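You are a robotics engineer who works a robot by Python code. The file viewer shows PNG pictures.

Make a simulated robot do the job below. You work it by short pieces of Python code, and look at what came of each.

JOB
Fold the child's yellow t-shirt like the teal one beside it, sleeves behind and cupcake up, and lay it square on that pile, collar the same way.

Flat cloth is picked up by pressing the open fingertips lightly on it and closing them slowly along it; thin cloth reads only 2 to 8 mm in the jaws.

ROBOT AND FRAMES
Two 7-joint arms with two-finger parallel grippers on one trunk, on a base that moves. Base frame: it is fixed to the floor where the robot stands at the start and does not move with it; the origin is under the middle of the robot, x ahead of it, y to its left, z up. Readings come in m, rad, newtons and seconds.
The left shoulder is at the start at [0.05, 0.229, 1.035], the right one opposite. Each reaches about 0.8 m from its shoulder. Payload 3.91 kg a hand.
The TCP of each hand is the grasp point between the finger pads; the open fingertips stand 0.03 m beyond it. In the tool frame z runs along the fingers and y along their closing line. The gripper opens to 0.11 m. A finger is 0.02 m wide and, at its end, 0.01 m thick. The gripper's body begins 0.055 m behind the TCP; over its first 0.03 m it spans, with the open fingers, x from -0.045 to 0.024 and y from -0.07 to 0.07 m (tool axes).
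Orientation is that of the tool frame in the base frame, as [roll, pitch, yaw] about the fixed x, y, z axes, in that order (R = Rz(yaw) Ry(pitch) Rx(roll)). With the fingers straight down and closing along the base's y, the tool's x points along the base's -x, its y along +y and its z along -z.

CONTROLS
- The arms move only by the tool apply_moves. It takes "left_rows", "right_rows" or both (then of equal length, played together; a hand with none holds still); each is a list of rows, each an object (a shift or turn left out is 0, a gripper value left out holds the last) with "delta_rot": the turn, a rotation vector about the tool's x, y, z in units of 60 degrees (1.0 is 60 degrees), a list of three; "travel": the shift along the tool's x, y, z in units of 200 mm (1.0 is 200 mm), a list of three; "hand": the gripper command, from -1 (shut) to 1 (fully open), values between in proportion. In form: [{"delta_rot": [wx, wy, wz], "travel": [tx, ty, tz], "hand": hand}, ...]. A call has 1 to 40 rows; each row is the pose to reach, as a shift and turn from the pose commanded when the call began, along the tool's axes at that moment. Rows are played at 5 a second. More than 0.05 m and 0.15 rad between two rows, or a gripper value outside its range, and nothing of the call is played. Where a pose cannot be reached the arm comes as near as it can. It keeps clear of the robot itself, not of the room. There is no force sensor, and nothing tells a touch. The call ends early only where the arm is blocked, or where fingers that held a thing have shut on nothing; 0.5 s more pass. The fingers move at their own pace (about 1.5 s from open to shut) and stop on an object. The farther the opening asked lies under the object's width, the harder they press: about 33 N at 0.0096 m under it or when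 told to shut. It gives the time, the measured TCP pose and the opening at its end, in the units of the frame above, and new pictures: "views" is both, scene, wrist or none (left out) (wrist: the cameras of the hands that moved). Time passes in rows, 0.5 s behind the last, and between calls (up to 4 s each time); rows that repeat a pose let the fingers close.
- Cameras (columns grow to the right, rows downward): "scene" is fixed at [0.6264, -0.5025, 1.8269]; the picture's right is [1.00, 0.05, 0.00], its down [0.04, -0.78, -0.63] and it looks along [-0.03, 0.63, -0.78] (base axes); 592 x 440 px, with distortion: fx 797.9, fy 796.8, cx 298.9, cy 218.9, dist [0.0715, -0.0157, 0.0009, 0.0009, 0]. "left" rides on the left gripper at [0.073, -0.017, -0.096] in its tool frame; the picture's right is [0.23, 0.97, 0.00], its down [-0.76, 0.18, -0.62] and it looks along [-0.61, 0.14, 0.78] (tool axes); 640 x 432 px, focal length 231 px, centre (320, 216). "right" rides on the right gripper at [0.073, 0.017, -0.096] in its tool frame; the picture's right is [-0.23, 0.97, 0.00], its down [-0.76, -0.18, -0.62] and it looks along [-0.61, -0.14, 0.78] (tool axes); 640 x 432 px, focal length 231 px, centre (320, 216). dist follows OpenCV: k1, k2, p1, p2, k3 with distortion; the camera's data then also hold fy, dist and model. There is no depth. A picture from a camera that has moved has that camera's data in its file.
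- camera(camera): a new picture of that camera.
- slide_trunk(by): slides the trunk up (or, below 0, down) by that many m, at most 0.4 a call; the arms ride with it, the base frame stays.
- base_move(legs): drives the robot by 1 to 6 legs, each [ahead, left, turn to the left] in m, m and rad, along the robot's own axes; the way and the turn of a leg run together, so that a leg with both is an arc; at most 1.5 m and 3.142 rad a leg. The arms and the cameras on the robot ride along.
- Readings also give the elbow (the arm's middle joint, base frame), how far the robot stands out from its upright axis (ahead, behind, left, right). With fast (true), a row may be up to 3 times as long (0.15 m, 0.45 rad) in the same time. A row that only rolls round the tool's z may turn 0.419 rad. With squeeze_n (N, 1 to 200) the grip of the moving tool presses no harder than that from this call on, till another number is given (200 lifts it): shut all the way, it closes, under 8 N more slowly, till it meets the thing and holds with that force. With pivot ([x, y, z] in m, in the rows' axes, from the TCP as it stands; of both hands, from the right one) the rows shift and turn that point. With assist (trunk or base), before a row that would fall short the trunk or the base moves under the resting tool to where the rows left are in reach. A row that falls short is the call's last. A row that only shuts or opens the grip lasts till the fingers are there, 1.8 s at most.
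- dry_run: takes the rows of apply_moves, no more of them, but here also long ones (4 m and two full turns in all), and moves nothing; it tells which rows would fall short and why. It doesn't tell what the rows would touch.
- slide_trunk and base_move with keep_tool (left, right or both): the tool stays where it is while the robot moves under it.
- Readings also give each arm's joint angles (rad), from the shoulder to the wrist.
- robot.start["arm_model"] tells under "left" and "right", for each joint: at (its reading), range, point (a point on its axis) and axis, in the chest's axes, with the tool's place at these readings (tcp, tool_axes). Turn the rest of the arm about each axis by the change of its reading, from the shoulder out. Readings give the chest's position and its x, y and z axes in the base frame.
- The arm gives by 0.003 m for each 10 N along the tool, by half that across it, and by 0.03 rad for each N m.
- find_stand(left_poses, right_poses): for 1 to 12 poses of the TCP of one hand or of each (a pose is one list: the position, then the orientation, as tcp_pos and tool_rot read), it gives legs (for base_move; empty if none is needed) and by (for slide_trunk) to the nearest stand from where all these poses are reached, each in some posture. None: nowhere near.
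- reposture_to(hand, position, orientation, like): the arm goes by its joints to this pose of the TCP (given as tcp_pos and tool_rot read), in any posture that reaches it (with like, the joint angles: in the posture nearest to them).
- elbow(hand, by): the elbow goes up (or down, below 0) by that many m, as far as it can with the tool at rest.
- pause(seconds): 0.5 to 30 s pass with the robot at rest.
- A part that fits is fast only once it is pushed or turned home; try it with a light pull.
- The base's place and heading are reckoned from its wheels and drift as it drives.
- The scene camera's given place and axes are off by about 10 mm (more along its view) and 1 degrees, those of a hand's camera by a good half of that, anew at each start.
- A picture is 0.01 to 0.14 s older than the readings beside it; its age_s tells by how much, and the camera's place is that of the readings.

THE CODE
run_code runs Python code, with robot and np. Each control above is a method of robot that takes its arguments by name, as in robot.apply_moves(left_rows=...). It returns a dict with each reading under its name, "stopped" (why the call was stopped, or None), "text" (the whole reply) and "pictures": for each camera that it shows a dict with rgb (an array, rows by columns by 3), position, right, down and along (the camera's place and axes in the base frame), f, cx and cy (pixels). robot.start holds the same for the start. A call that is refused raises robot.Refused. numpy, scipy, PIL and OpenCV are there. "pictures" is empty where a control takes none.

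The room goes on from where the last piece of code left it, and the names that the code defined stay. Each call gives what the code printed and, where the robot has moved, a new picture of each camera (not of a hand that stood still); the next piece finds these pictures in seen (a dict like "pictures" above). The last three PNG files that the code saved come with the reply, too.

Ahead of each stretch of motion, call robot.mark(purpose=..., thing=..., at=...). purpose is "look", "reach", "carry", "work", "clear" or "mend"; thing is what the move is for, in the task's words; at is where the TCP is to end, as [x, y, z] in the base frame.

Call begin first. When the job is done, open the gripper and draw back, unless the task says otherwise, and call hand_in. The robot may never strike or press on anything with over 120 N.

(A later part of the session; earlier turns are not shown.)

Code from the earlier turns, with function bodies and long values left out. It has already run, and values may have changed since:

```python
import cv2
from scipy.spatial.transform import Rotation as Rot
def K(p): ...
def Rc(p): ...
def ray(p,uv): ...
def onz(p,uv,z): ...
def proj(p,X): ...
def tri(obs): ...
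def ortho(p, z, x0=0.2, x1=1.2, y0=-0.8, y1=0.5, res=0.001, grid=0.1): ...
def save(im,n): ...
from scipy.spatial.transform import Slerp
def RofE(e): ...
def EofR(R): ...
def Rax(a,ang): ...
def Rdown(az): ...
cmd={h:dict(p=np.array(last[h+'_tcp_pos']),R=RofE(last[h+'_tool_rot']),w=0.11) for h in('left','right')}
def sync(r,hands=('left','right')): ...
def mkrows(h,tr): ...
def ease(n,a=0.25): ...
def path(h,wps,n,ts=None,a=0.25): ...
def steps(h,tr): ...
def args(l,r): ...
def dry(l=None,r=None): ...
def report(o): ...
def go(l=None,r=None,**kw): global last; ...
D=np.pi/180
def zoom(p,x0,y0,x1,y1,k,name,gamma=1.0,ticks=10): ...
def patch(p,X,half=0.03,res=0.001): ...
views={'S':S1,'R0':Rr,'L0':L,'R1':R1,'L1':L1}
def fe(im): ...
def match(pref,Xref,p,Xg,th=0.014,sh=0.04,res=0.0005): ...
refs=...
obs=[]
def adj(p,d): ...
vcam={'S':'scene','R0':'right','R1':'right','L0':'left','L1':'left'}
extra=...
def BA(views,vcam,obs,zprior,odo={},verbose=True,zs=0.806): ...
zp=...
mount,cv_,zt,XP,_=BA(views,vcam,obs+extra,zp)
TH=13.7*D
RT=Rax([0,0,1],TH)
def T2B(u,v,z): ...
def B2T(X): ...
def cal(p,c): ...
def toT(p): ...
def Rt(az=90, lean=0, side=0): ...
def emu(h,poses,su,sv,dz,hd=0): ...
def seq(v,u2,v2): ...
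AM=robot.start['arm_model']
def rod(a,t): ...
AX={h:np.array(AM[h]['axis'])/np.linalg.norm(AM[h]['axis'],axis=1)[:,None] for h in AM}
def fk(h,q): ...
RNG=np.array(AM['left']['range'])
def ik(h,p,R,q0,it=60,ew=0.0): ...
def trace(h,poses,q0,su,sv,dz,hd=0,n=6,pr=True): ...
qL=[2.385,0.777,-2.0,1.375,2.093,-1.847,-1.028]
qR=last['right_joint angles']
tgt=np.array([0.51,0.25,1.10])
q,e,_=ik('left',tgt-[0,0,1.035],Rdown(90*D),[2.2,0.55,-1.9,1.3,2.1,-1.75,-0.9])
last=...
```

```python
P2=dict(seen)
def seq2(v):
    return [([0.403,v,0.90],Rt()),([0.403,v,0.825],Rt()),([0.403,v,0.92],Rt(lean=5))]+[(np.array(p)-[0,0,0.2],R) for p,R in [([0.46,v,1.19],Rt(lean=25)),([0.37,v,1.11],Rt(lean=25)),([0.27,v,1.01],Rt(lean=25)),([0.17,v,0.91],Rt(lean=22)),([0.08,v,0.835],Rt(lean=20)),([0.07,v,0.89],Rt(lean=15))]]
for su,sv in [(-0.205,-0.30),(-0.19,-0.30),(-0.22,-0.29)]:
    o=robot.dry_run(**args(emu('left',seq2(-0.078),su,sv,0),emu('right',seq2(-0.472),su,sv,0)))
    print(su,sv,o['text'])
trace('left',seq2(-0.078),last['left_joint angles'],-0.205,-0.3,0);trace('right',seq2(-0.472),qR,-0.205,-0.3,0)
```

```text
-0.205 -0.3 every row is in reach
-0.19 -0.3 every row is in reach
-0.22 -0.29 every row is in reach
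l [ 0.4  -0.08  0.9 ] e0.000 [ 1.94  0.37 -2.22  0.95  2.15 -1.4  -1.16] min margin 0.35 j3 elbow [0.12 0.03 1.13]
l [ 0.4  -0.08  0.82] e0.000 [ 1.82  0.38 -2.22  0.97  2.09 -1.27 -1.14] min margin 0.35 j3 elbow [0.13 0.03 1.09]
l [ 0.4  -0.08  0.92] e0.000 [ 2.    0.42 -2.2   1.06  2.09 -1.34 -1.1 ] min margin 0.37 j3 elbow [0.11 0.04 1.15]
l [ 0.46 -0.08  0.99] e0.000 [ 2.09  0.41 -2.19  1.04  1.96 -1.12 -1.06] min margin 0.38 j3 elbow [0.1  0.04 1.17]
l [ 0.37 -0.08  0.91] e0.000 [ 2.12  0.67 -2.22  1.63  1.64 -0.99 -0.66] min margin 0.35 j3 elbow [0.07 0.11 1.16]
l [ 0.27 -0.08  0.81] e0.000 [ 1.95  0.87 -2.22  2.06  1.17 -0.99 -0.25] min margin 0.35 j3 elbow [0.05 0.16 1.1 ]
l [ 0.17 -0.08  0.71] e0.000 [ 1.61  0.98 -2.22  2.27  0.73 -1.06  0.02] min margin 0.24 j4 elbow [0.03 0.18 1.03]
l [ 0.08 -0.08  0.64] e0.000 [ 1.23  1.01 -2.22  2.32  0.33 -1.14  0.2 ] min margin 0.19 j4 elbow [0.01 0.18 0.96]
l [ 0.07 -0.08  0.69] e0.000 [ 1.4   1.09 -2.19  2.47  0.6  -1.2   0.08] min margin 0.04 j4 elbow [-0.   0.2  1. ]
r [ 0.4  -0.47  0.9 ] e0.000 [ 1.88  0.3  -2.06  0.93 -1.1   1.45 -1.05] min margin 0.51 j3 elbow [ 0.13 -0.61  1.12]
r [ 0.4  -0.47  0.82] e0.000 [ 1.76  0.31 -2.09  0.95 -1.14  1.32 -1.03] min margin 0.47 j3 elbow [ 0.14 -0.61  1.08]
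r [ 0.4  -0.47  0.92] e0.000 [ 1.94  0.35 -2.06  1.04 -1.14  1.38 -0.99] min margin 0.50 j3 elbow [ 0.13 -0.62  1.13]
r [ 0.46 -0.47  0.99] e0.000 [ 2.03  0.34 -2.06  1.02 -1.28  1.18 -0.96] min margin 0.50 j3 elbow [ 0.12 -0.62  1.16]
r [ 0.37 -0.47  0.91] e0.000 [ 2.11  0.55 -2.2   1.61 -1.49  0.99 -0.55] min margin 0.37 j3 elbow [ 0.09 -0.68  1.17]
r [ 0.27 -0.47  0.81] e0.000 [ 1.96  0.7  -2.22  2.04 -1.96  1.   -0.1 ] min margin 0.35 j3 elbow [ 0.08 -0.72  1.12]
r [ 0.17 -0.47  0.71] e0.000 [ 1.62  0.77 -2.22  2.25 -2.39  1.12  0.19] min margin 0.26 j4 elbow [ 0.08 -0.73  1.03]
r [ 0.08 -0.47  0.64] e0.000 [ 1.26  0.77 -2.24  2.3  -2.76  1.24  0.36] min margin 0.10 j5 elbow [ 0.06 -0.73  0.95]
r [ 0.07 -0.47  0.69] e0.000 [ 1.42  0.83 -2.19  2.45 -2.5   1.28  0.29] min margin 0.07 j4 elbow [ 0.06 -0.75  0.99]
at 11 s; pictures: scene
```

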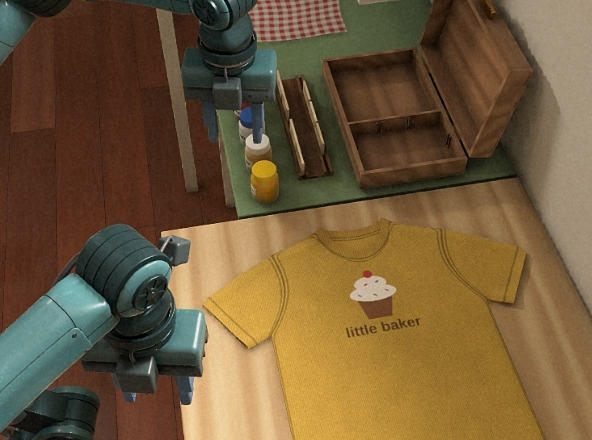

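```python
def leg(o,su,sv,hd=0):
    x,y,h=o['robot x, y, heading'];d=(T2B(su,sv,0)[:2]-[x,y]);d=Rax([0,0,1],-h)[:2,:2]@d;th=TH+hd*D-h
    if abs(th)>1e-4: d=np.linalg.solve(np.array([[np.sin(th),-(1-np.cos(th))],[1-np.cos(th),np.sin(th)]])/th,d)
    return [float(d[0]),float(d[1]),float(th)]
def chest(o): return np.array(o['chest position']),np.array(o['chest axes']).T
lg=leg({'robot x, y, heading':[0,0,0]},-0.22,-0.30);print(lg)
robot.mark(purpose="reach",thing="yellow t-shirt",at=T2B(0.29,-0.05,1.10).tolist())
o=robot.base_move(legs=[lg]);last=o;print(o['text']);sync(o)
print(B2T(o['chest position']))
```

```text
[0.21571160478476434, -0.06596266157195309, 0.23911010752322315]
clock: 12.7
left_tcp_pos: [0.6617, 0.3252, 1.0995]
left_tool_rot: [-3.141, 0.002, 1.822]
left_gripper_width: 0.047
left_joint angles: [2.367, 0.562, -2.112, 1.199, 2.199, -1.759, -1.052]
left_elbow: [0.3752, 0.3868, 1.2221]
right_tcp_pos: [0.713, -0.0433, 1.1001]
right_tool_rot: [-3.141, -0.003, 1.819]
right_gripper_width: 0.047
right_joint angles: [2.314, 0.41, -1.887, 1.339, -0.918, 1.738, -0.698]
right_elbow: [0.5698, -0.3009, 1.228]
trunk travel left (down, up): [-0.255, 0.248]
robot x, y, heading: [0.223, -0.043, 0.242]
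stands out: [0.56, 0.3, 0.45, 0.41]
chest position: [0.2279, -0.0414, 1.0347]
chest axes: [[0.97, 0.2432, -0.0004], [-0.2432, 0.97, 0.0001], [0.0004, 0.0, 1.0]]
[-0.2142 -0.3032  1.0347]
at 13 s; pictures: scene, right, left
```

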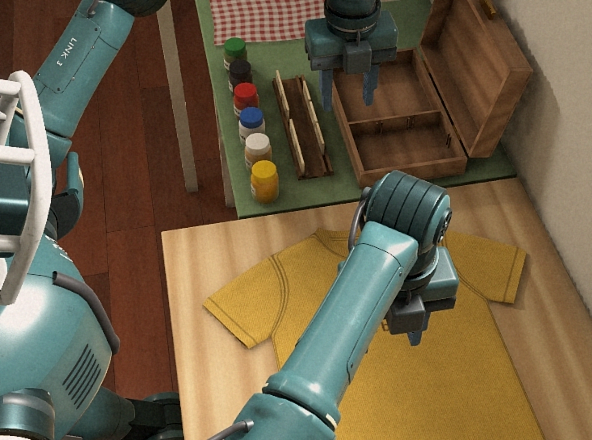

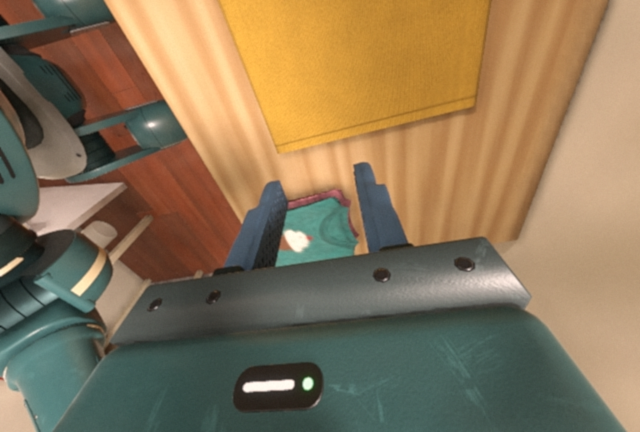

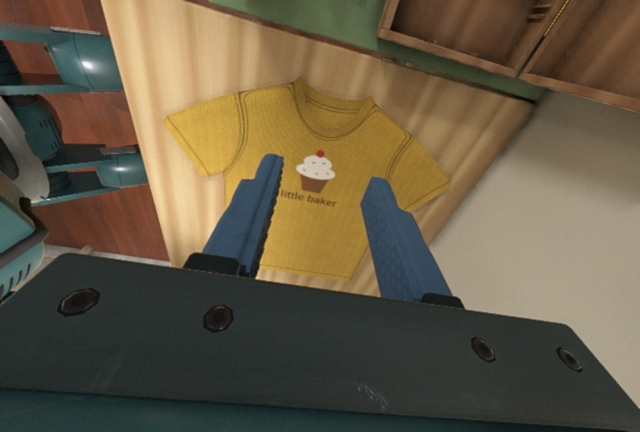

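```python
P3=dict(seen)
odo={};REF={k:('S' if k in('cherry',) else refs[k][0]) for k in refs}
def addview(vn,p,c,keys,grp=None,show=[],th=0.014,sh=0.03):
    views[vn]=p;vcam[vn]=c
    if grp: odo[vn]=grp
    pc=cal(p,c);row=[]
    for k in keys.split():
        rv=REF[k];uv=[o[2] for o in obs if o[0]==k and o[1]==rv][0]
        Xr=onz(cv_[rv],uv,XP[k][2])
        X,sc=match(cv_[rv],Xr,pc,XP[k],th=th,sh=sh)
        obs.append((k,vn,proj(pc,X)[0],sc));t=cv2.resize(patch(pc,X,0.025),(100,100));cv2.drawMarker(t,(50,50),(0,0,255),0,8);cv2.putText(t,f'{k} {sc:.2f}',(2,12),0,0.35,(0,255,255));row.append(t)
    row+= [np.zeros((100,100,3),np.uint8)]*(14-len(row))
    return np.hstack(row)
a=addview('L2',P2['left'],'left','cherry cupbase colN colF slNT slNB pitN shN shF slFT slFB hemN hemF corner')
b=addview('L3',P3['left'],'left','cherry cupbase colN colF slNT slNB pitN shN shF slFT hemF','g1')
c=addview('R3',P3['right'],'right','hemN hemF','g1')
save(np.vstack([a,b,c]),'a.png')
zoom(P3['right'],260,170,380,280,8,'b.png')
```

```text
at 13 s; pictures: a.png, b.png
```

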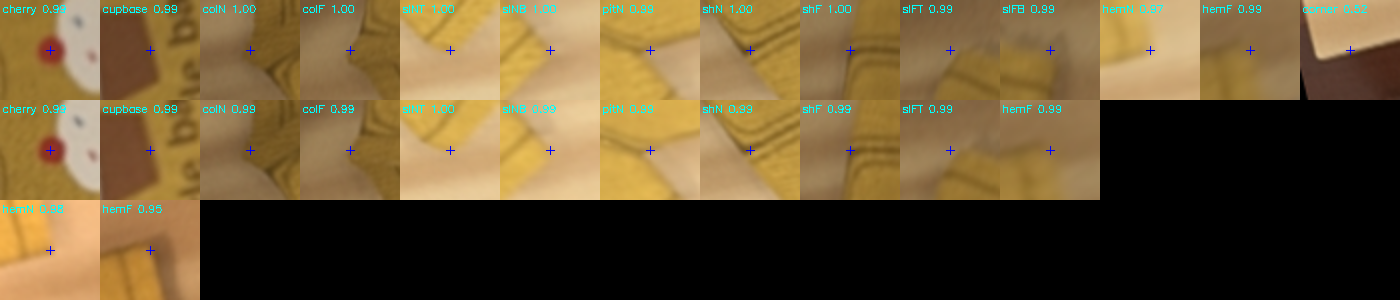

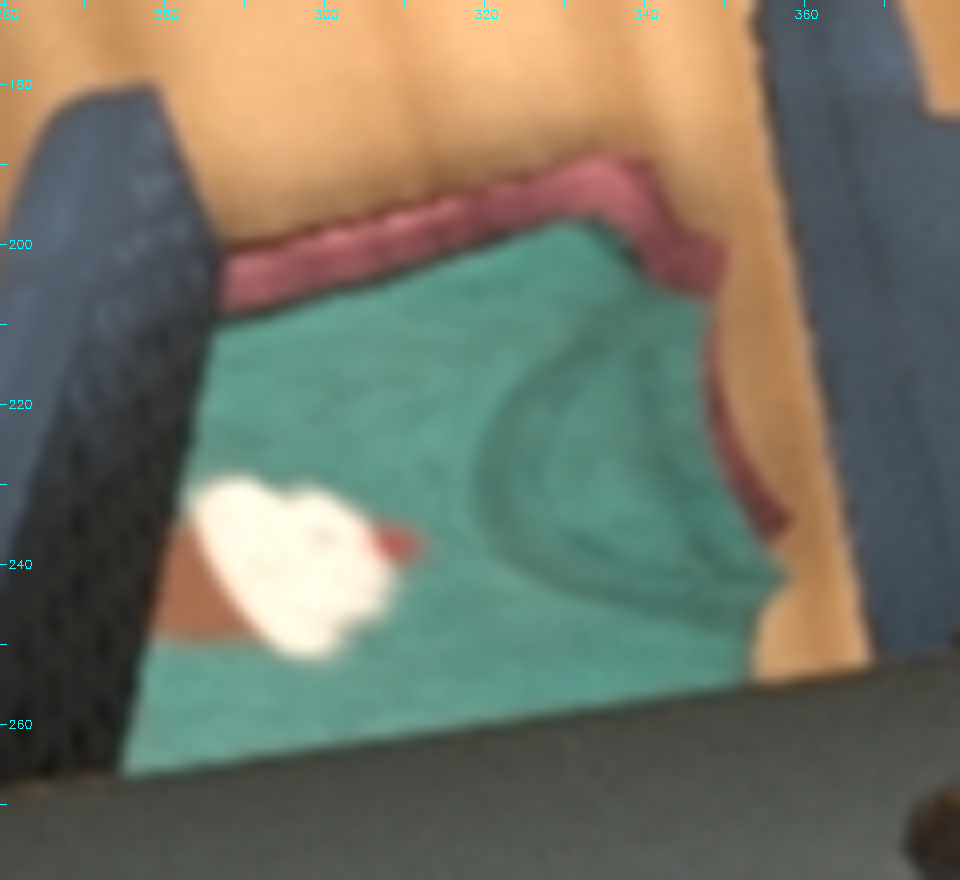

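```python
obs=[o for o in obs if not(o[0]=='corner' and o[1]=='L2')]
A=lambda *a:np.array(a,float)
extra+=[('tcherry','R3',A(308.5,237.3),1),('tcolR','R3',A(358,242),1),('tcolR','R1',A(523.3,180.5),1),('tcolL','R3',A(347.5,206.5),1),('tcolL','R1',A(519.5,133.3),1)]
zp.update({'tcolR':(0.03,0.05),'tcolL':(0.03,0.05),'hemF':(0.001,0.002)})
mount,cv_,zt,XP,G=BA(views,vcam,obs+extra,zp,odo)
for k,v in XP.items(): print(k,B2T(v))
```

```text
z 0.8028506705998639 +- 0.00440097810116502 cost 18.551198793337424 n 79
{'scene': array([ 0.0051, -0.0068,  0.0015,  0.002 , -0.0016, -0.0046]), 'left': array([-0.0015,  0.0018,  0.0093, -0.0009,  0.0019, -0.0054]), 'right': array([ 0.0012,  0.0001, -0.0037,  0.0005, -0.0154, -0.0003])}
{'g1': array([-0.0065,  0.002 , -0.0042])}
cherry [ 0.3111 -0.1478  0.8035]
colF [ 0.366  -0.0431  0.8029]
colN [ 0.2577 -0.0463  0.803 ]
corner [-0.     -0.0004  0.799 ]
cupbase [ 0.3098 -0.2283  0.8033]
hemF [ 0.4724 -0.4886  0.8039]
hemN [ 0.1492 -0.4912  0.8028]
pitN [ 0.1436 -0.2348  0.802 ]
shF [ 0.4521 -0.0816  0.8028]
shN [ 0.1697 -0.0878  0.8033]
slFB [ 0.5222 -0.2401  0.8043]
slFT [ 0.571  -0.1464  0.8044]
slNB [ 0.109  -0.2469  0.8034]
slNT [ 0.0522 -0.1579  0.803 ]
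tblNR [ 0.0118 -0.8267  0.8009]
tcherry [ 0.1581 -0.676   0.8355]
tcolL [ 0.2531 -0.6188  0.8308]
tcolR [ 0.26   -0.7171  0.8315]
at 13 s; pictures: none, as the robot has not moved
```

```python
gcur=G['g1'].copy()
def told2true(X): return Rax([0,0,1],gcur[2])@np.array(X)+[gcur[0],gcur[1],0]
def true2told(X): return Rax([0,0,1],-gcur[2])@(np.array(X)-[gcur[0],gcur[1],0])
def W(u,v,z,az=90,lean=0,side=0,w=None):
    return (true2told(T2B(u,v,z)),Rax([0,0,1],-gcur[2])@RT@Rt(az,lean,side),w)
def TT(X): return B2T(told2true(X))
def camT(p,c):
    q=cal(p,c)
    if c!='scene':
        Rz=Rax([0,0,1],gcur[2]);q['position']=told2true(q['position'])
        for a in('right','down','along'):q[a]=Rz@q[a]
    return toT(q)
def where(o=None):
    o=o or last
    for h in('left','right'): print(h,'table',TT(o[h+'_tcp_pos']),'cmd',TT(cmd[h]['p']))
where()
l=path('left',[W(0.395,-0.076,0.97),W(0.403,-0.080,0.89)],11)
r=path('right',[W(0.395,-0.468,0.97),W(0.403,-0.470,0.89)],11)
o=dry(l,r)
if 'every row' in o['text']:
    robot.mark(purpose="reach",thing="yellow t-shirt",at=W(0.403,-0.08,0.83)[0].tolist())
    o=go(l,r,views='both');P4=o['pictures'];where()
```

```text
left table [ 0.2889 -0.0493  1.0995] cmd [ 0.2889 -0.0493  1.0995]
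right table [ 0.25   -0.4193  1.1001] cmd [ 0.25   -0.4193  1.1001]
left 11 (np.float64(0.0312), 0.001)
right 11 (np.float64(0.0367), 0.001)
every row is in reach
stopped None clock 15.4 chest [0.2282, -0.0414, 1.0352]
left [0.7802 0.3225 0.8905] err mm [ 0.3962 -0.4086  0.5   ] rot [-0.0031 -0.0002  0.0029] w 0.047 q [1.864, 0.325, -2.145, 0.815, 2.107, -1.435, -1.199] elbow [0.4821, 0.344, 1.1109]
right [ 0.8739 -0.056   0.8902] err mm [ 0.154 -0.392  0.2  ] rot [ 0.0033 -0.0008  0.0009] w 0.047 q [1.808, 0.264, -1.991, 0.805, -1.157, 1.48, -1.094] elbow [0.6359, -0.2401, 1.0991]
left table [ 0.4033 -0.0805  0.8905] cmd [ 0.403 -0.08   0.89 ]
right table [ 0.4031 -0.4704  0.8902] cmd [ 0.403 -0.47   0.89 ]
at 15 s; pictures: scene, right, left
```

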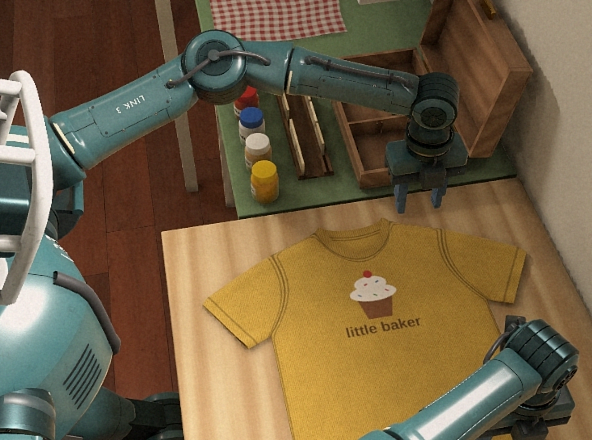

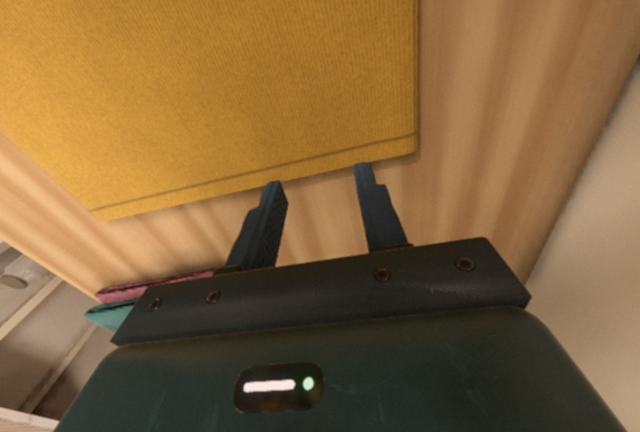

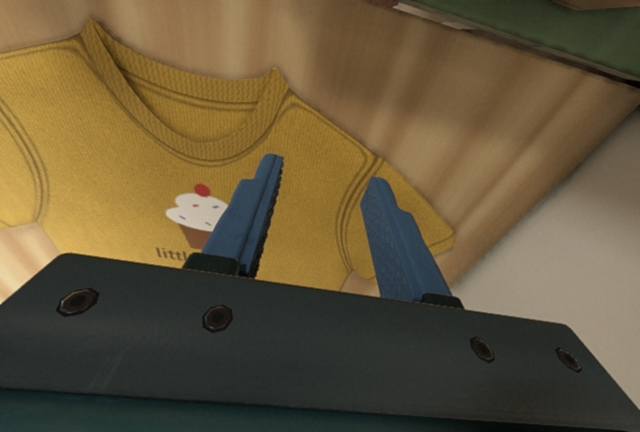

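```python
a=addview('L4',P4['left'],'left','cherry colN colF pitN shF slFT','g1')
c=addview('R4',P4['right'],'right','hemN hemF','g1')
save(np.vstack([a,c]),'a.png')
zoom(P4['left'],40,0,340,200,4,'b.png',0.7)
zoom(P4['right'],60,110,460,340,3,'c.png',0.7)
mount,cv_,zt,XP,G=BA(views,vcam,obs+extra,zp,odo)
for k,v in XP.items(): print(k,B2T(v))
```

```text
z 0.7994605111746796 +- 0.0038264571240462586 cost 29.240749179492116 n 87
{'scene': array([ 0.0037, -0.0083, -0.0034, -0.    ,  0.0004, -0.0053]), 'left': array([-0.0012,  0.0015,  0.0094,  0.0013,  0.0032, -0.006 ]), 'right': array([ 0.0011, -0.0001, -0.0036, -0.0014, -0.0169, -0.0007])}
{'g1': array([-0.0049,  0.004 , -0.0043])}
cherry [ 0.3123 -0.1476  0.801 ]
colF [ 0.3687 -0.0419  0.799 ]
colN [ 0.2598 -0.0461  0.799 ]
corner [-0.0003  0.0005  0.7958]
cupbase [ 0.3117 -0.2285  0.8   ]
hemF [ 0.4761 -0.4905  0.8003]
hemN [ 0.1502 -0.4929  0.7994]
pitN [ 0.1442 -0.2348  0.799 ]
shF [ 0.4551 -0.0806  0.7994]
shN [ 0.1706 -0.0874  0.8   ]
slFB [ 0.5256 -0.2402  0.801 ]
slFT [ 0.5749 -0.146   0.8013]
slNB [ 0.1096 -0.2473  0.8005]
slNT [ 0.0525 -0.1579  0.8001]
tblNR [ 0.0121 -0.8319  0.7975]
tcherry [ 0.1589 -0.6787  0.8333]
tcolL [ 0.2547 -0.6214  0.828 ]
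tcolR [ 0.2615 -0.7204  0.829 ]
at 15 s; pictures: a.png, b.png, c.png
```

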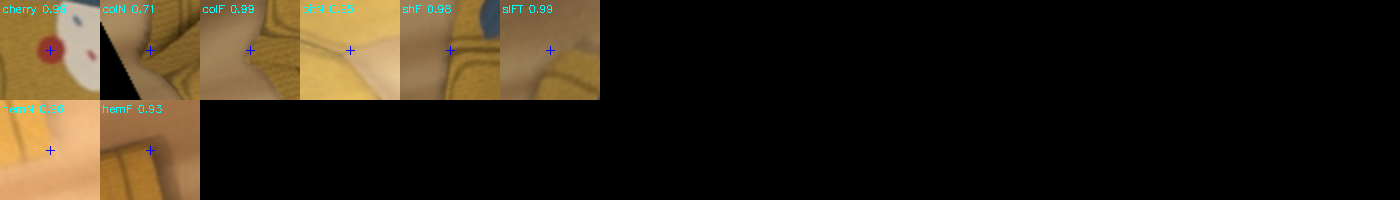

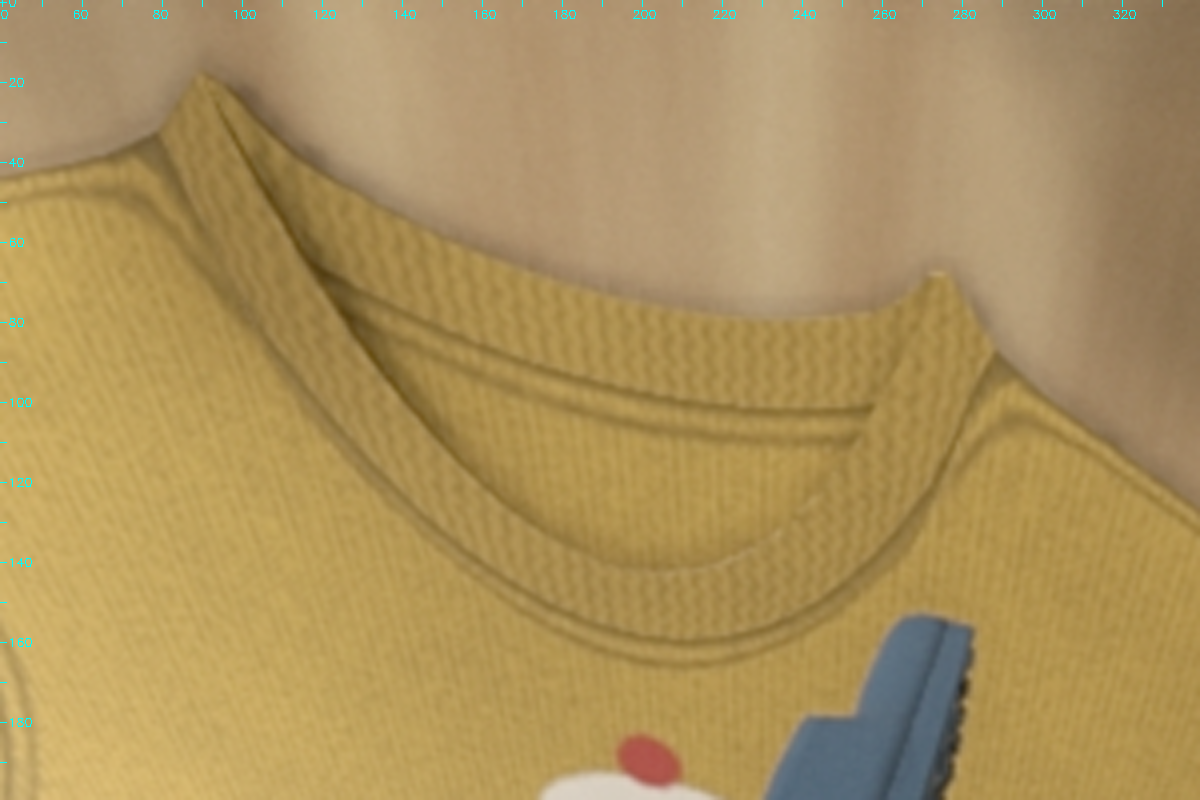

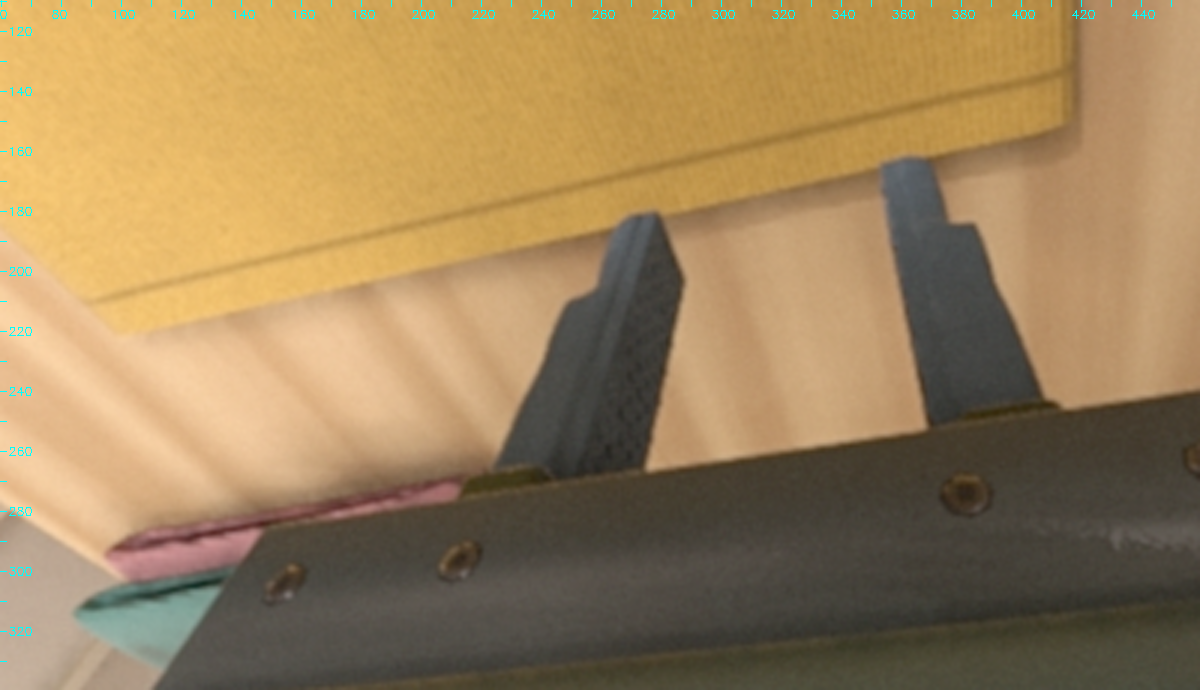

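```python
gcur=G['g1'].copy()
def toolcam(h,p,o,calib=True):
    q=cal(p,h) if calib else dict(p);R=RofE(o[h+'_tool_rot']);q['position']=R.T@(np.array(q['position'])-o[h+'_tcp_pos'])
    for a in('right','down','along'):q[a]=R.T@np.array(q[a])
    return q
ims=[]
for h in('left','right'):
    im=cv2.resize(P4[h]['rgb'][140:260,230:420],None,fx=6,fy=6,interpolation=cv2.INTER_CUBIC);im=(255*(im/255.)**0.6).astype(np.uint8)
    for calib,col in((True,(255,0,0)),(False,(0,255,0))):
        q=toolcam(h,P4[h],last,calib)
        for s_ in(-1,1):
            uv=proj(q,[[x,s_*y,0.03] for x,y in[(0.01,0.0235),(0.01,0.0335),(-0.01,0.0335),(-0.01,0.0235)]])
            cv2.polylines(im,[((uv-[230,140]+0.5)*6).astype(np.int32)],True,col,1)
    ims.append(im)
save(ims[0],'a.png');save(ims[1],'b.png')
im=cv2.resize(P4['scene']['rgb'][150:240,370:470],None,fx=8,fy=8,interpolation=cv2.INTER_CUBIC);im=(255*(im/255.)**0.6).astype(np.uint8)
R=RofE(last['left_tool_rot'])
for s_ in(-1,1):
    uv=proj(cv_['S'],[told2true(last['left_tcp_pos']+R@A(x,s_*y,0.03)) for x,y in[(0.01,0.0235),(0.01,0.0335),(-0.01,0.0335),(-0.01,0.0235)]])
    cv2.polylines(im,[((uv-[370,150]+0.5)*8).astype(np.int32)],True,(255,0,0),1)
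save(im,'c.png');where()
```

```text
left table [ 0.4053 -0.0791  0.8905] cmd [ 0.405  -0.0786  0.89  ]
right table [ 0.405  -0.469   0.8902] cmd [ 0.405  -0.4686  0.89  ]
at 15 s; pictures: a.png, b.png, c.png
```

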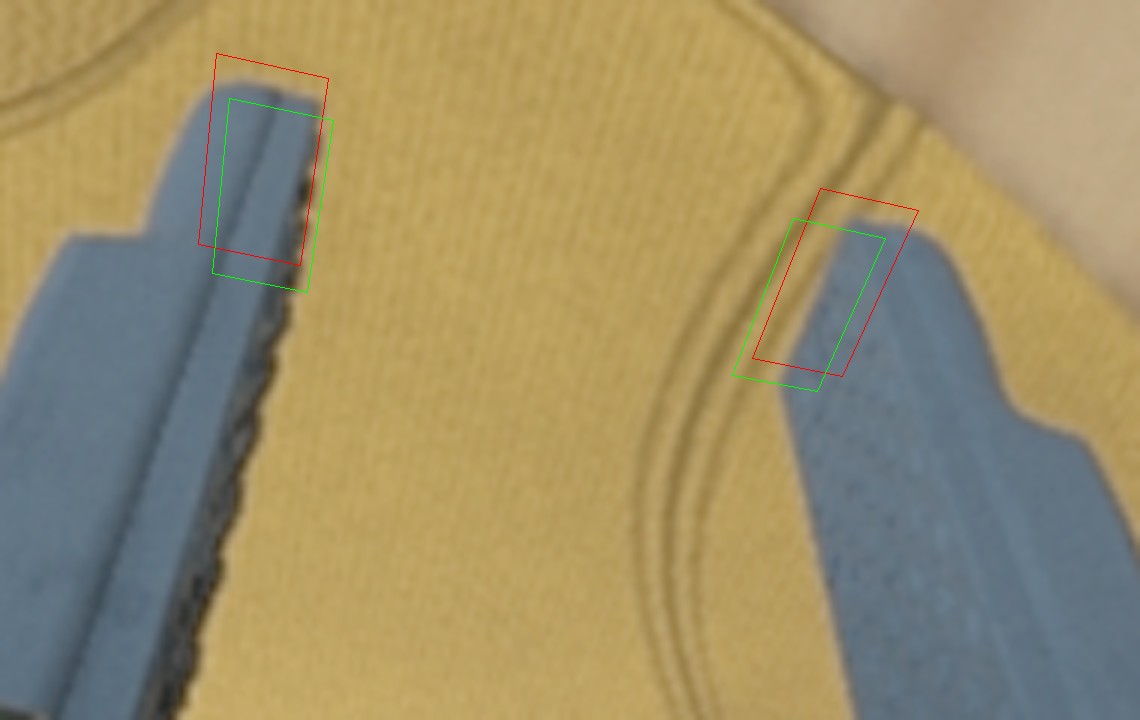

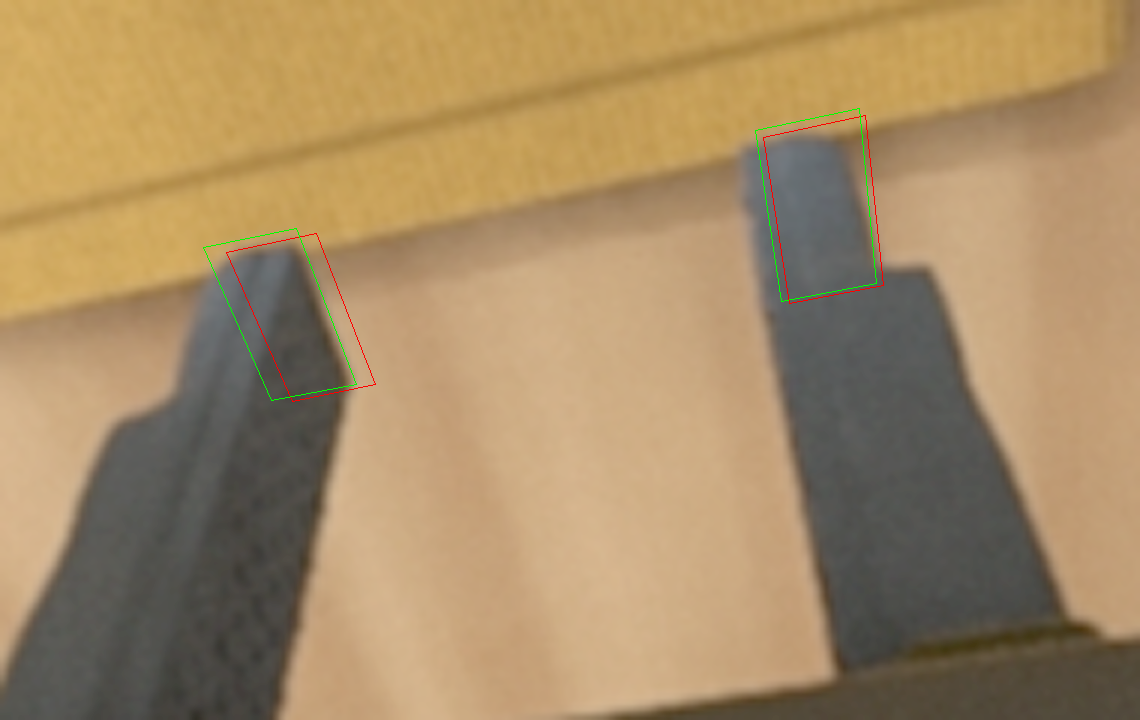

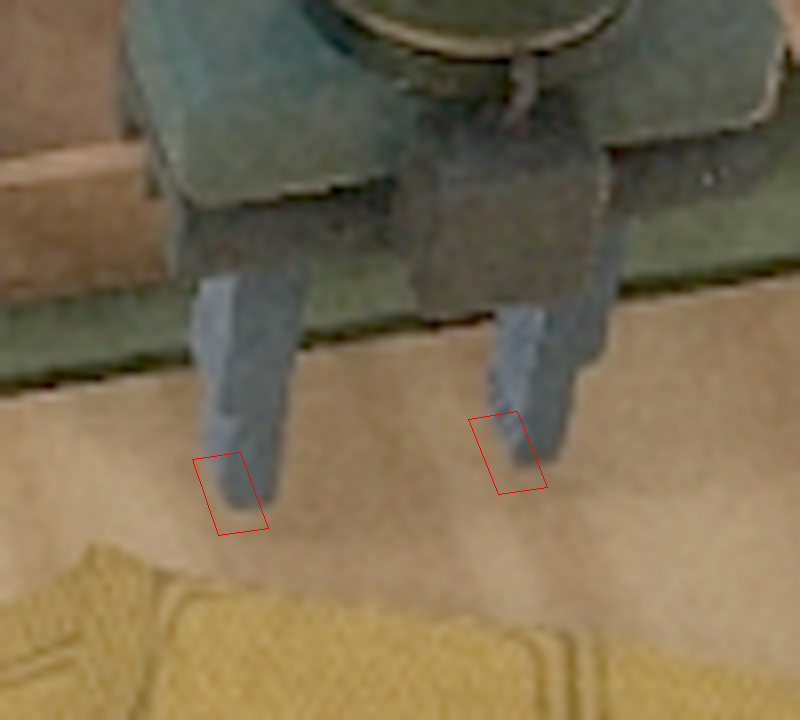

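```python
robot.mark(purpose="reach",thing="yellow t-shirt",at=W(0.404,-0.081,0.826)[0].tolist())
l=path('left',[W(0.404,-0.081,0.826)],8,a=0.4);r=path('right',[W(0.404,-0.474,0.826)],8,a=0.4)
o=go(l,r,views='wrist');where();P5=o['pictures']
```

```text
stopped None clock 17.6 chest [0.227, -0.0416, 1.0347]
left [0.7788 0.3207 0.8274] err mm [-0.5766  0.4     1.4   ] rot [-0.002  -0.0042  0.0028] w 0.0441 q [1.756, 0.333, -2.135, 0.84, 2.049, -1.328, -1.173] elbow [0.4871, 0.348, 1.0791]
right [ 0.8745 -0.0609  0.8356] err mm [0.4004 0.2139 9.6   ] rot [ 0.0062 -0.0042 -0.0002] w 0.0444 q [1.735, 0.272, -2.047, 0.824, -1.152, 1.368, -1.096] elbow [0.6401, -0.2431, 1.0749]
left table [ 0.4035 -0.0805  0.8274] cmd [ 0.404 -0.081  0.826]
right table [ 0.4044 -0.4739  0.8356] cmd [ 0.404 -0.474  0.826]
at 18 s; pictures: scene, right, left
```

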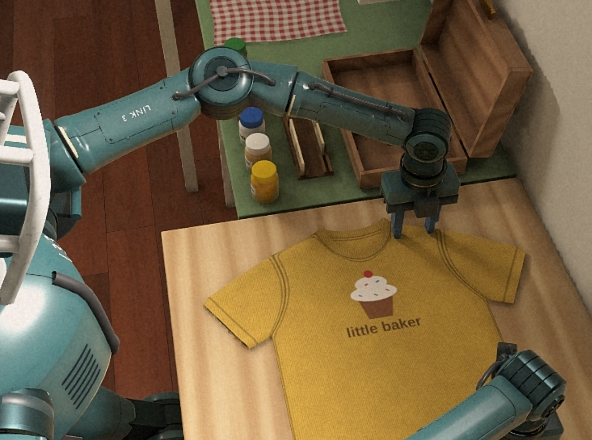

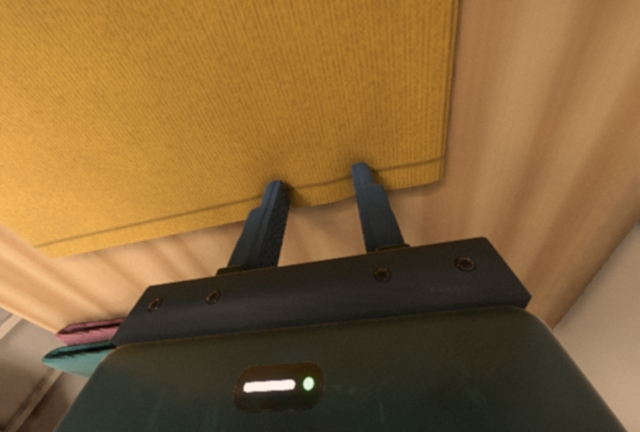

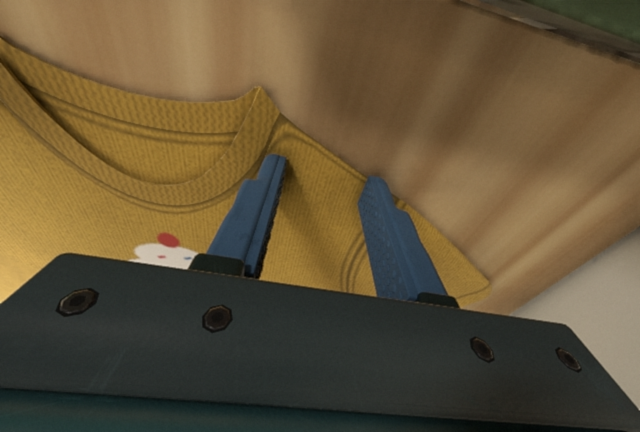

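```python
def hold(h,ws): return [(cmd[h]['p'].copy(),cmd[h]['R'].copy(),w) for w in ws]
def pinch(h,wp,w0,step=0.0045):
    ws=list(np.arange(w0-step,0.010,-step))+[0.0,0.0]
    return [(wp[0],wp[1],None)]*2+[(wp[0],wp[1],w) for w in ws]
robot.mark(purpose="reach",thing="yellow t-shirt",at=W(0.404,-0.081,0.826)[0].tolist())
l=pinch('left',W(0.404,-0.081,0.8252),0.044);r=pinch('right',W(0.404,-0.474,0.8332),0.044)
o=go(l,r,views='wrist');where();P6=o['pictures']
zoom(P6['left'],200,80,440,260,4,'b.png',0.7)
zoom(P6['right'],200,100,440,280,4,'c.png',0.7)
```

```text
stopped None clock 31.3 chest [0.2278, -0.0417, 1.0344]
left [0.7802 0.3201 0.8276] err mm [ 0.8234 -0.2     2.4   ] rot [ 0.0009 -0.0035  0.0008] w 0.004 q [1.754, 0.333, -2.129, 0.838, 2.044, -1.332, -1.175] elbow [0.4869, 0.3471, 1.0789]
right [ 0.8745 -0.0611  0.836 ] err mm [0.4004 0.0139 2.8   ] rot [-0.0023 -0.0074 -0.0022] w 0.0045 q [1.74, 0.272, -2.047, 0.833, -1.159, 1.37, -1.087] elbow [0.6399, -0.243, 1.0773]
left table [ 0.4048 -0.0814  0.8276] cmd [ 0.404  -0.081   0.8252]
right table [ 0.4044 -0.4741  0.836 ] cmd [ 0.404  -0.474   0.8332]
at 31 s; pictures: scene, right, left, b.png, c.png
```

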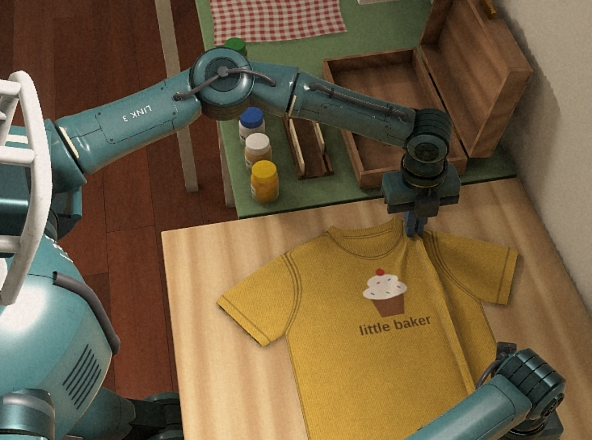

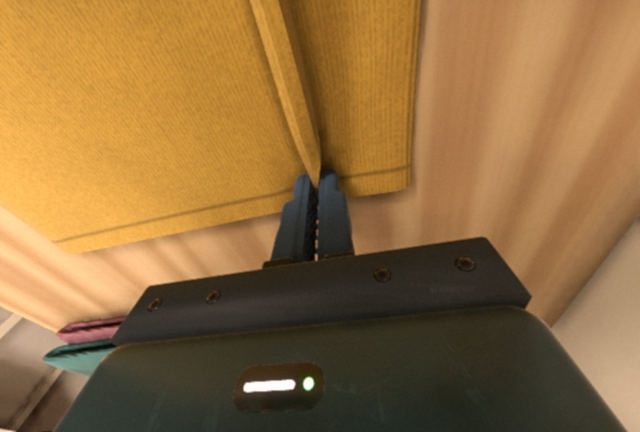

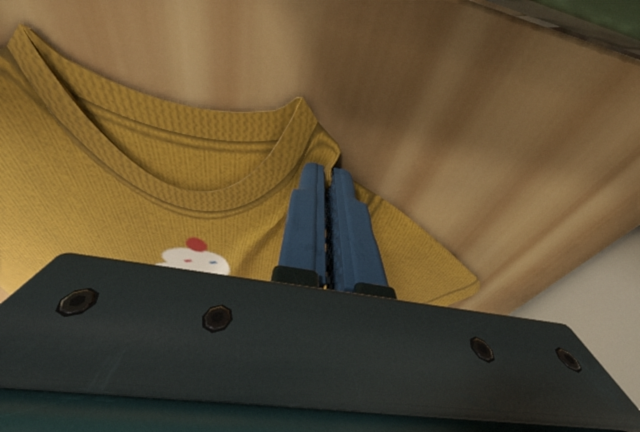

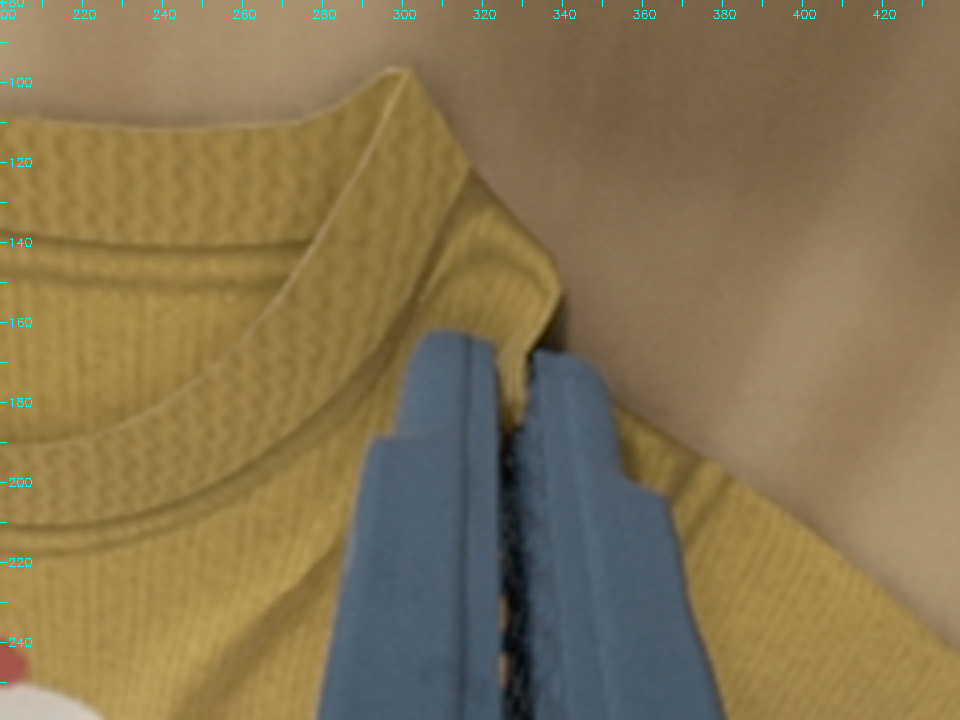

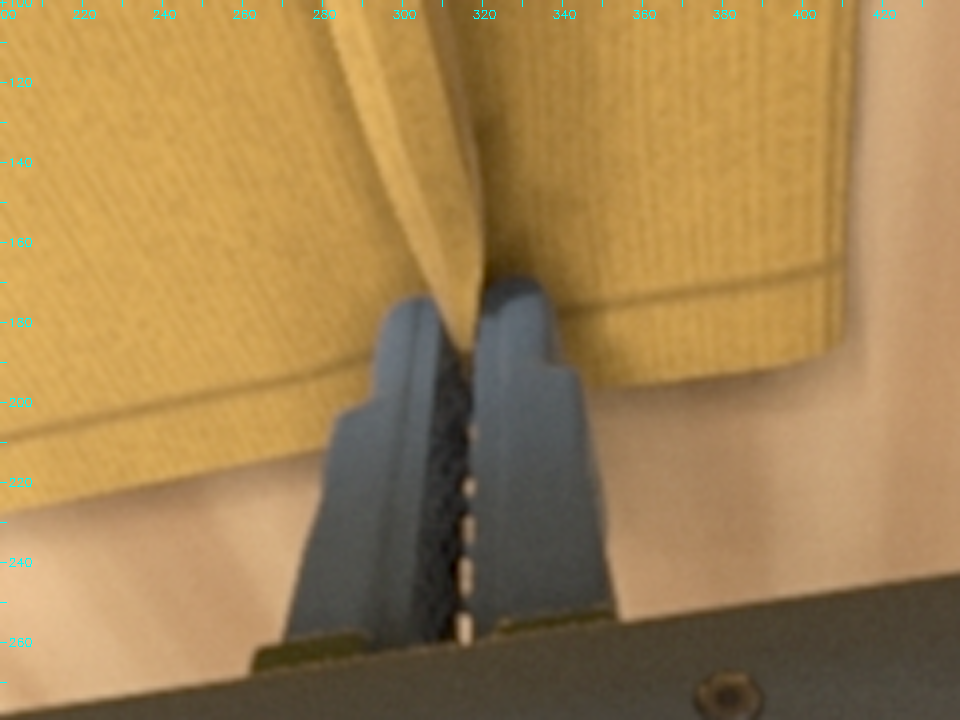

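```python
robot.mark(purpose="work",thing="yellow t-shirt",at=W(0.41,-0.081,0.95)[0].tolist())
l=path('left',[W(0.404,-0.081,0.87),W(0.412,-0.081,0.946,lean=8)],9,a=0.35);r=path('right',[W(0.404,-0.474,0.878),W(0.412,-0.474,0.954,lean=8)],9,a=0.35)
o=go(l,r,views='wrist');where()
```

```text
stopped None clock 33.7 chest [0.2283, -0.0416, 1.0348]
left [0.7878 0.3227 0.9464] err mm [0.6592 0.4718 0.4   ] rot [-0.0024 -0.0026  0.0008] w 0.0039 q [1.963, 0.386, -2.075, 0.929, 2.011, -1.396, -1.127] elbow [0.464, 0.3569, 1.1382]
right [ 0.8827 -0.0592  0.9545] err mm [ 0.8362 -0.0143  0.5   ] rot [ 0.0015  0.0025 -0.0022] w 0.0043 q [1.939, 0.312, -1.99, 0.897, -1.182, 1.447, -1.054] elbow [0.626, -0.2581, 1.135]
left table [ 0.4128 -0.0807  0.9464] cmd [ 0.412 -0.081  0.946]
right table [ 0.4128 -0.4742  0.9545] cmd [ 0.412 -0.474  0.954]
at 34 s; pictures: scene, right, left
```

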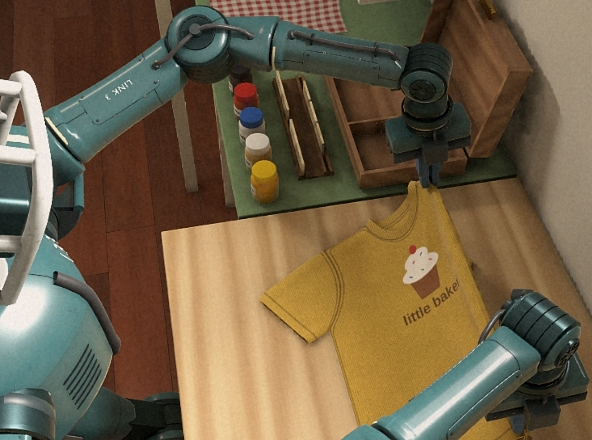

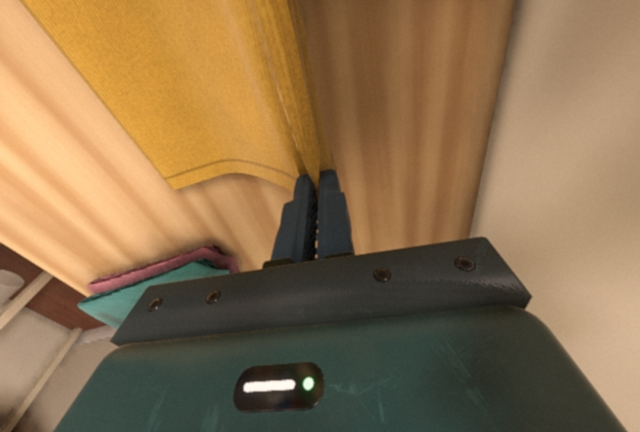

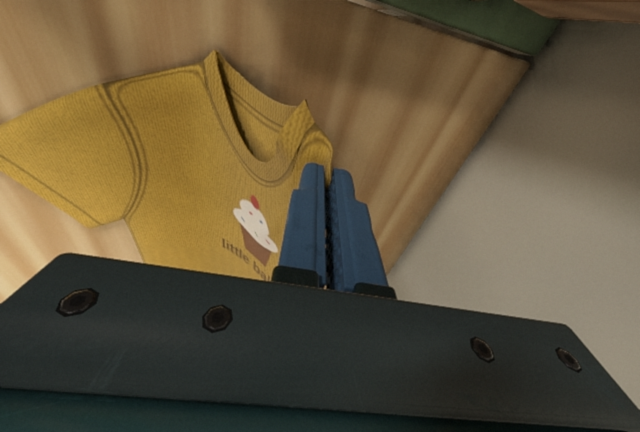

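```python
robot.mark(purpose="work",thing="yellow t-shirt",at=W(0.46,-0.081,1.19)[0].tolist())
c0=last['chest position'][2]
o=robot.slide_trunk(by=0.2);last=o
dz=o['chest position'][2]-c0;print(dz)
for h in cmd: cmd[h]['p']=cmd[h]['p']+[0,0,0.2]
report(o)
l=path('left',[W(0.46,-0.081,1.186,lean=25)],8,a=0.4);r=path('right',[W(0.46,-0.474,1.194,lean=25)],8,a=0.4)
o=dry(l,r)
if 'every row' in o['text']:
    o=go(l,r,views='wrist');where()
```

```text
0.20010000000000017
stopped None clock 36.7 chest [0.2284, -0.0414, 1.2349]
left [0.7885 0.3221 1.1456] err mm [ 1.3592 -0.1282 -0.4   ] rot [-0.0024 -0.0026  0.0008] w 0.0039 q [1.963, 0.382, -2.082, 0.925, 2.016, -1.393, -1.129] elbow [0.4639, 0.356, 1.3379]
right [ 0.8823 -0.0593  1.1535] err mm [ 0.4362 -0.1143 -0.5   ] rot [ 0.0015  0.0025 -0.0022] w 0.0043 q [1.95, 0.309, -2.021, 0.902, -1.154, 1.431, -1.056] elbow [0.625, -0.2579, 1.3382]
left 8 (np.float64(0.0122), 0.058)
right 8 (np.float64(0.0122), 0.058)
every row is in reach
stopped None clock 39.0 chest [0.2283, -0.0414, 1.235]
left [0.834  0.3335 1.1865] err mm [ 0.2743 -0.2974  0.5   ] rot [-0.0007 -0.0015 -0.0042] w 0.0039 q [2.0, 0.393, -2.054, 0.939, 1.869, -1.178, -1.089] elbow [0.458, 0.358, 1.3488]
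right [ 0.9288 -0.0478  1.1938] err mm [ 0.3513 -0.1835 -0.2   ] rot [-0.0002 -0.0034 -0.0012] w 0.0043 q [1.998, 0.316, -2.021, 0.918, -1.295, 1.208, -1.016] elbow [0.6201, -0.2609, 1.3512]
left table [ 0.4602 -0.0814  1.1865] cmd [ 0.46  -0.081  1.186]
right table [ 0.4603 -0.4743  1.1938] cmd [ 0.46  -0.474  1.194]
at 39 s; pictures: scene, right, left
```

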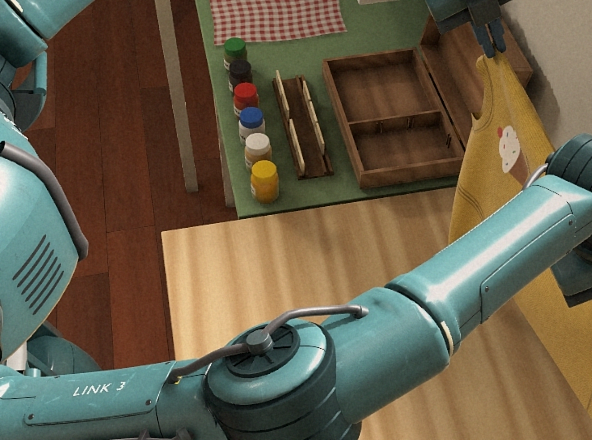

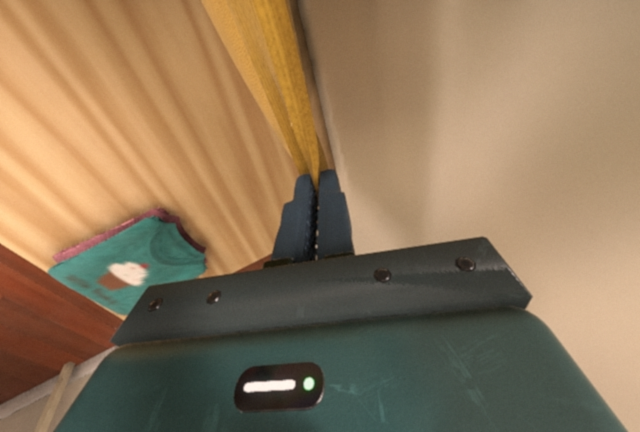

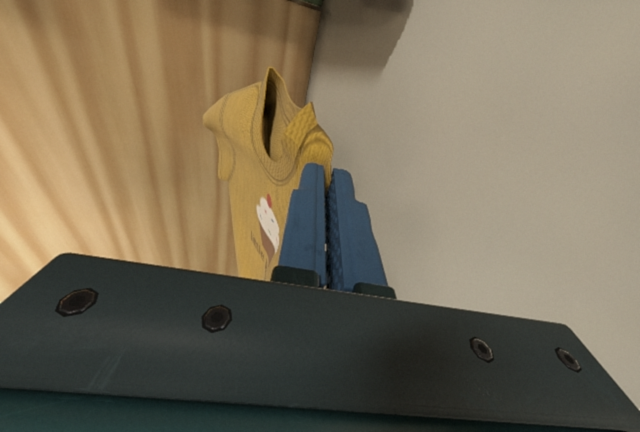

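```python
P7=dict(seen)
zoom(P7['left'],160,40,360,290,4,'a.png',0.8);zoom(P7['scene'],420,0,592,440,3,'b.png',0.8,ticks=20)
q=camT(P7['left'],'left');print(q['position'])
for uv in[(203,122),(220,178),(237,278),(271,67)]:
    print(uv,[onz(q,uv,z) for z in(0.80,0.85,0.92)])
```

```text
[ 0.4081 -0.0168  1.2605]
(203, 122) [array([ 0.4305, -0.1876,  0.8   ]), array([ 0.4281, -0.169 ,  0.85  ]), array([ 0.4247, -0.1431,  0.92  ])]
(220, 178) [array([ 0.455 , -0.3043,  0.8   ]), array([ 0.4499, -0.2731,  0.85  ]), array([ 0.4428, -0.2294,  0.92  ])]
(237, 278) [array([ 0.494 , -0.6765,  0.8   ]), array([ 0.4847, -0.6049,  0.85  ]), array([ 0.4716, -0.5046,  0.92  ])]
(271, 67) [array([ 0.5435, -0.0832,  0.8   ]), array([ 0.5288, -0.076 ,  0.85  ]), array([ 0.5082, -0.0659,  0.92  ])]
at 39 s; pictures: a.png, b.png
```

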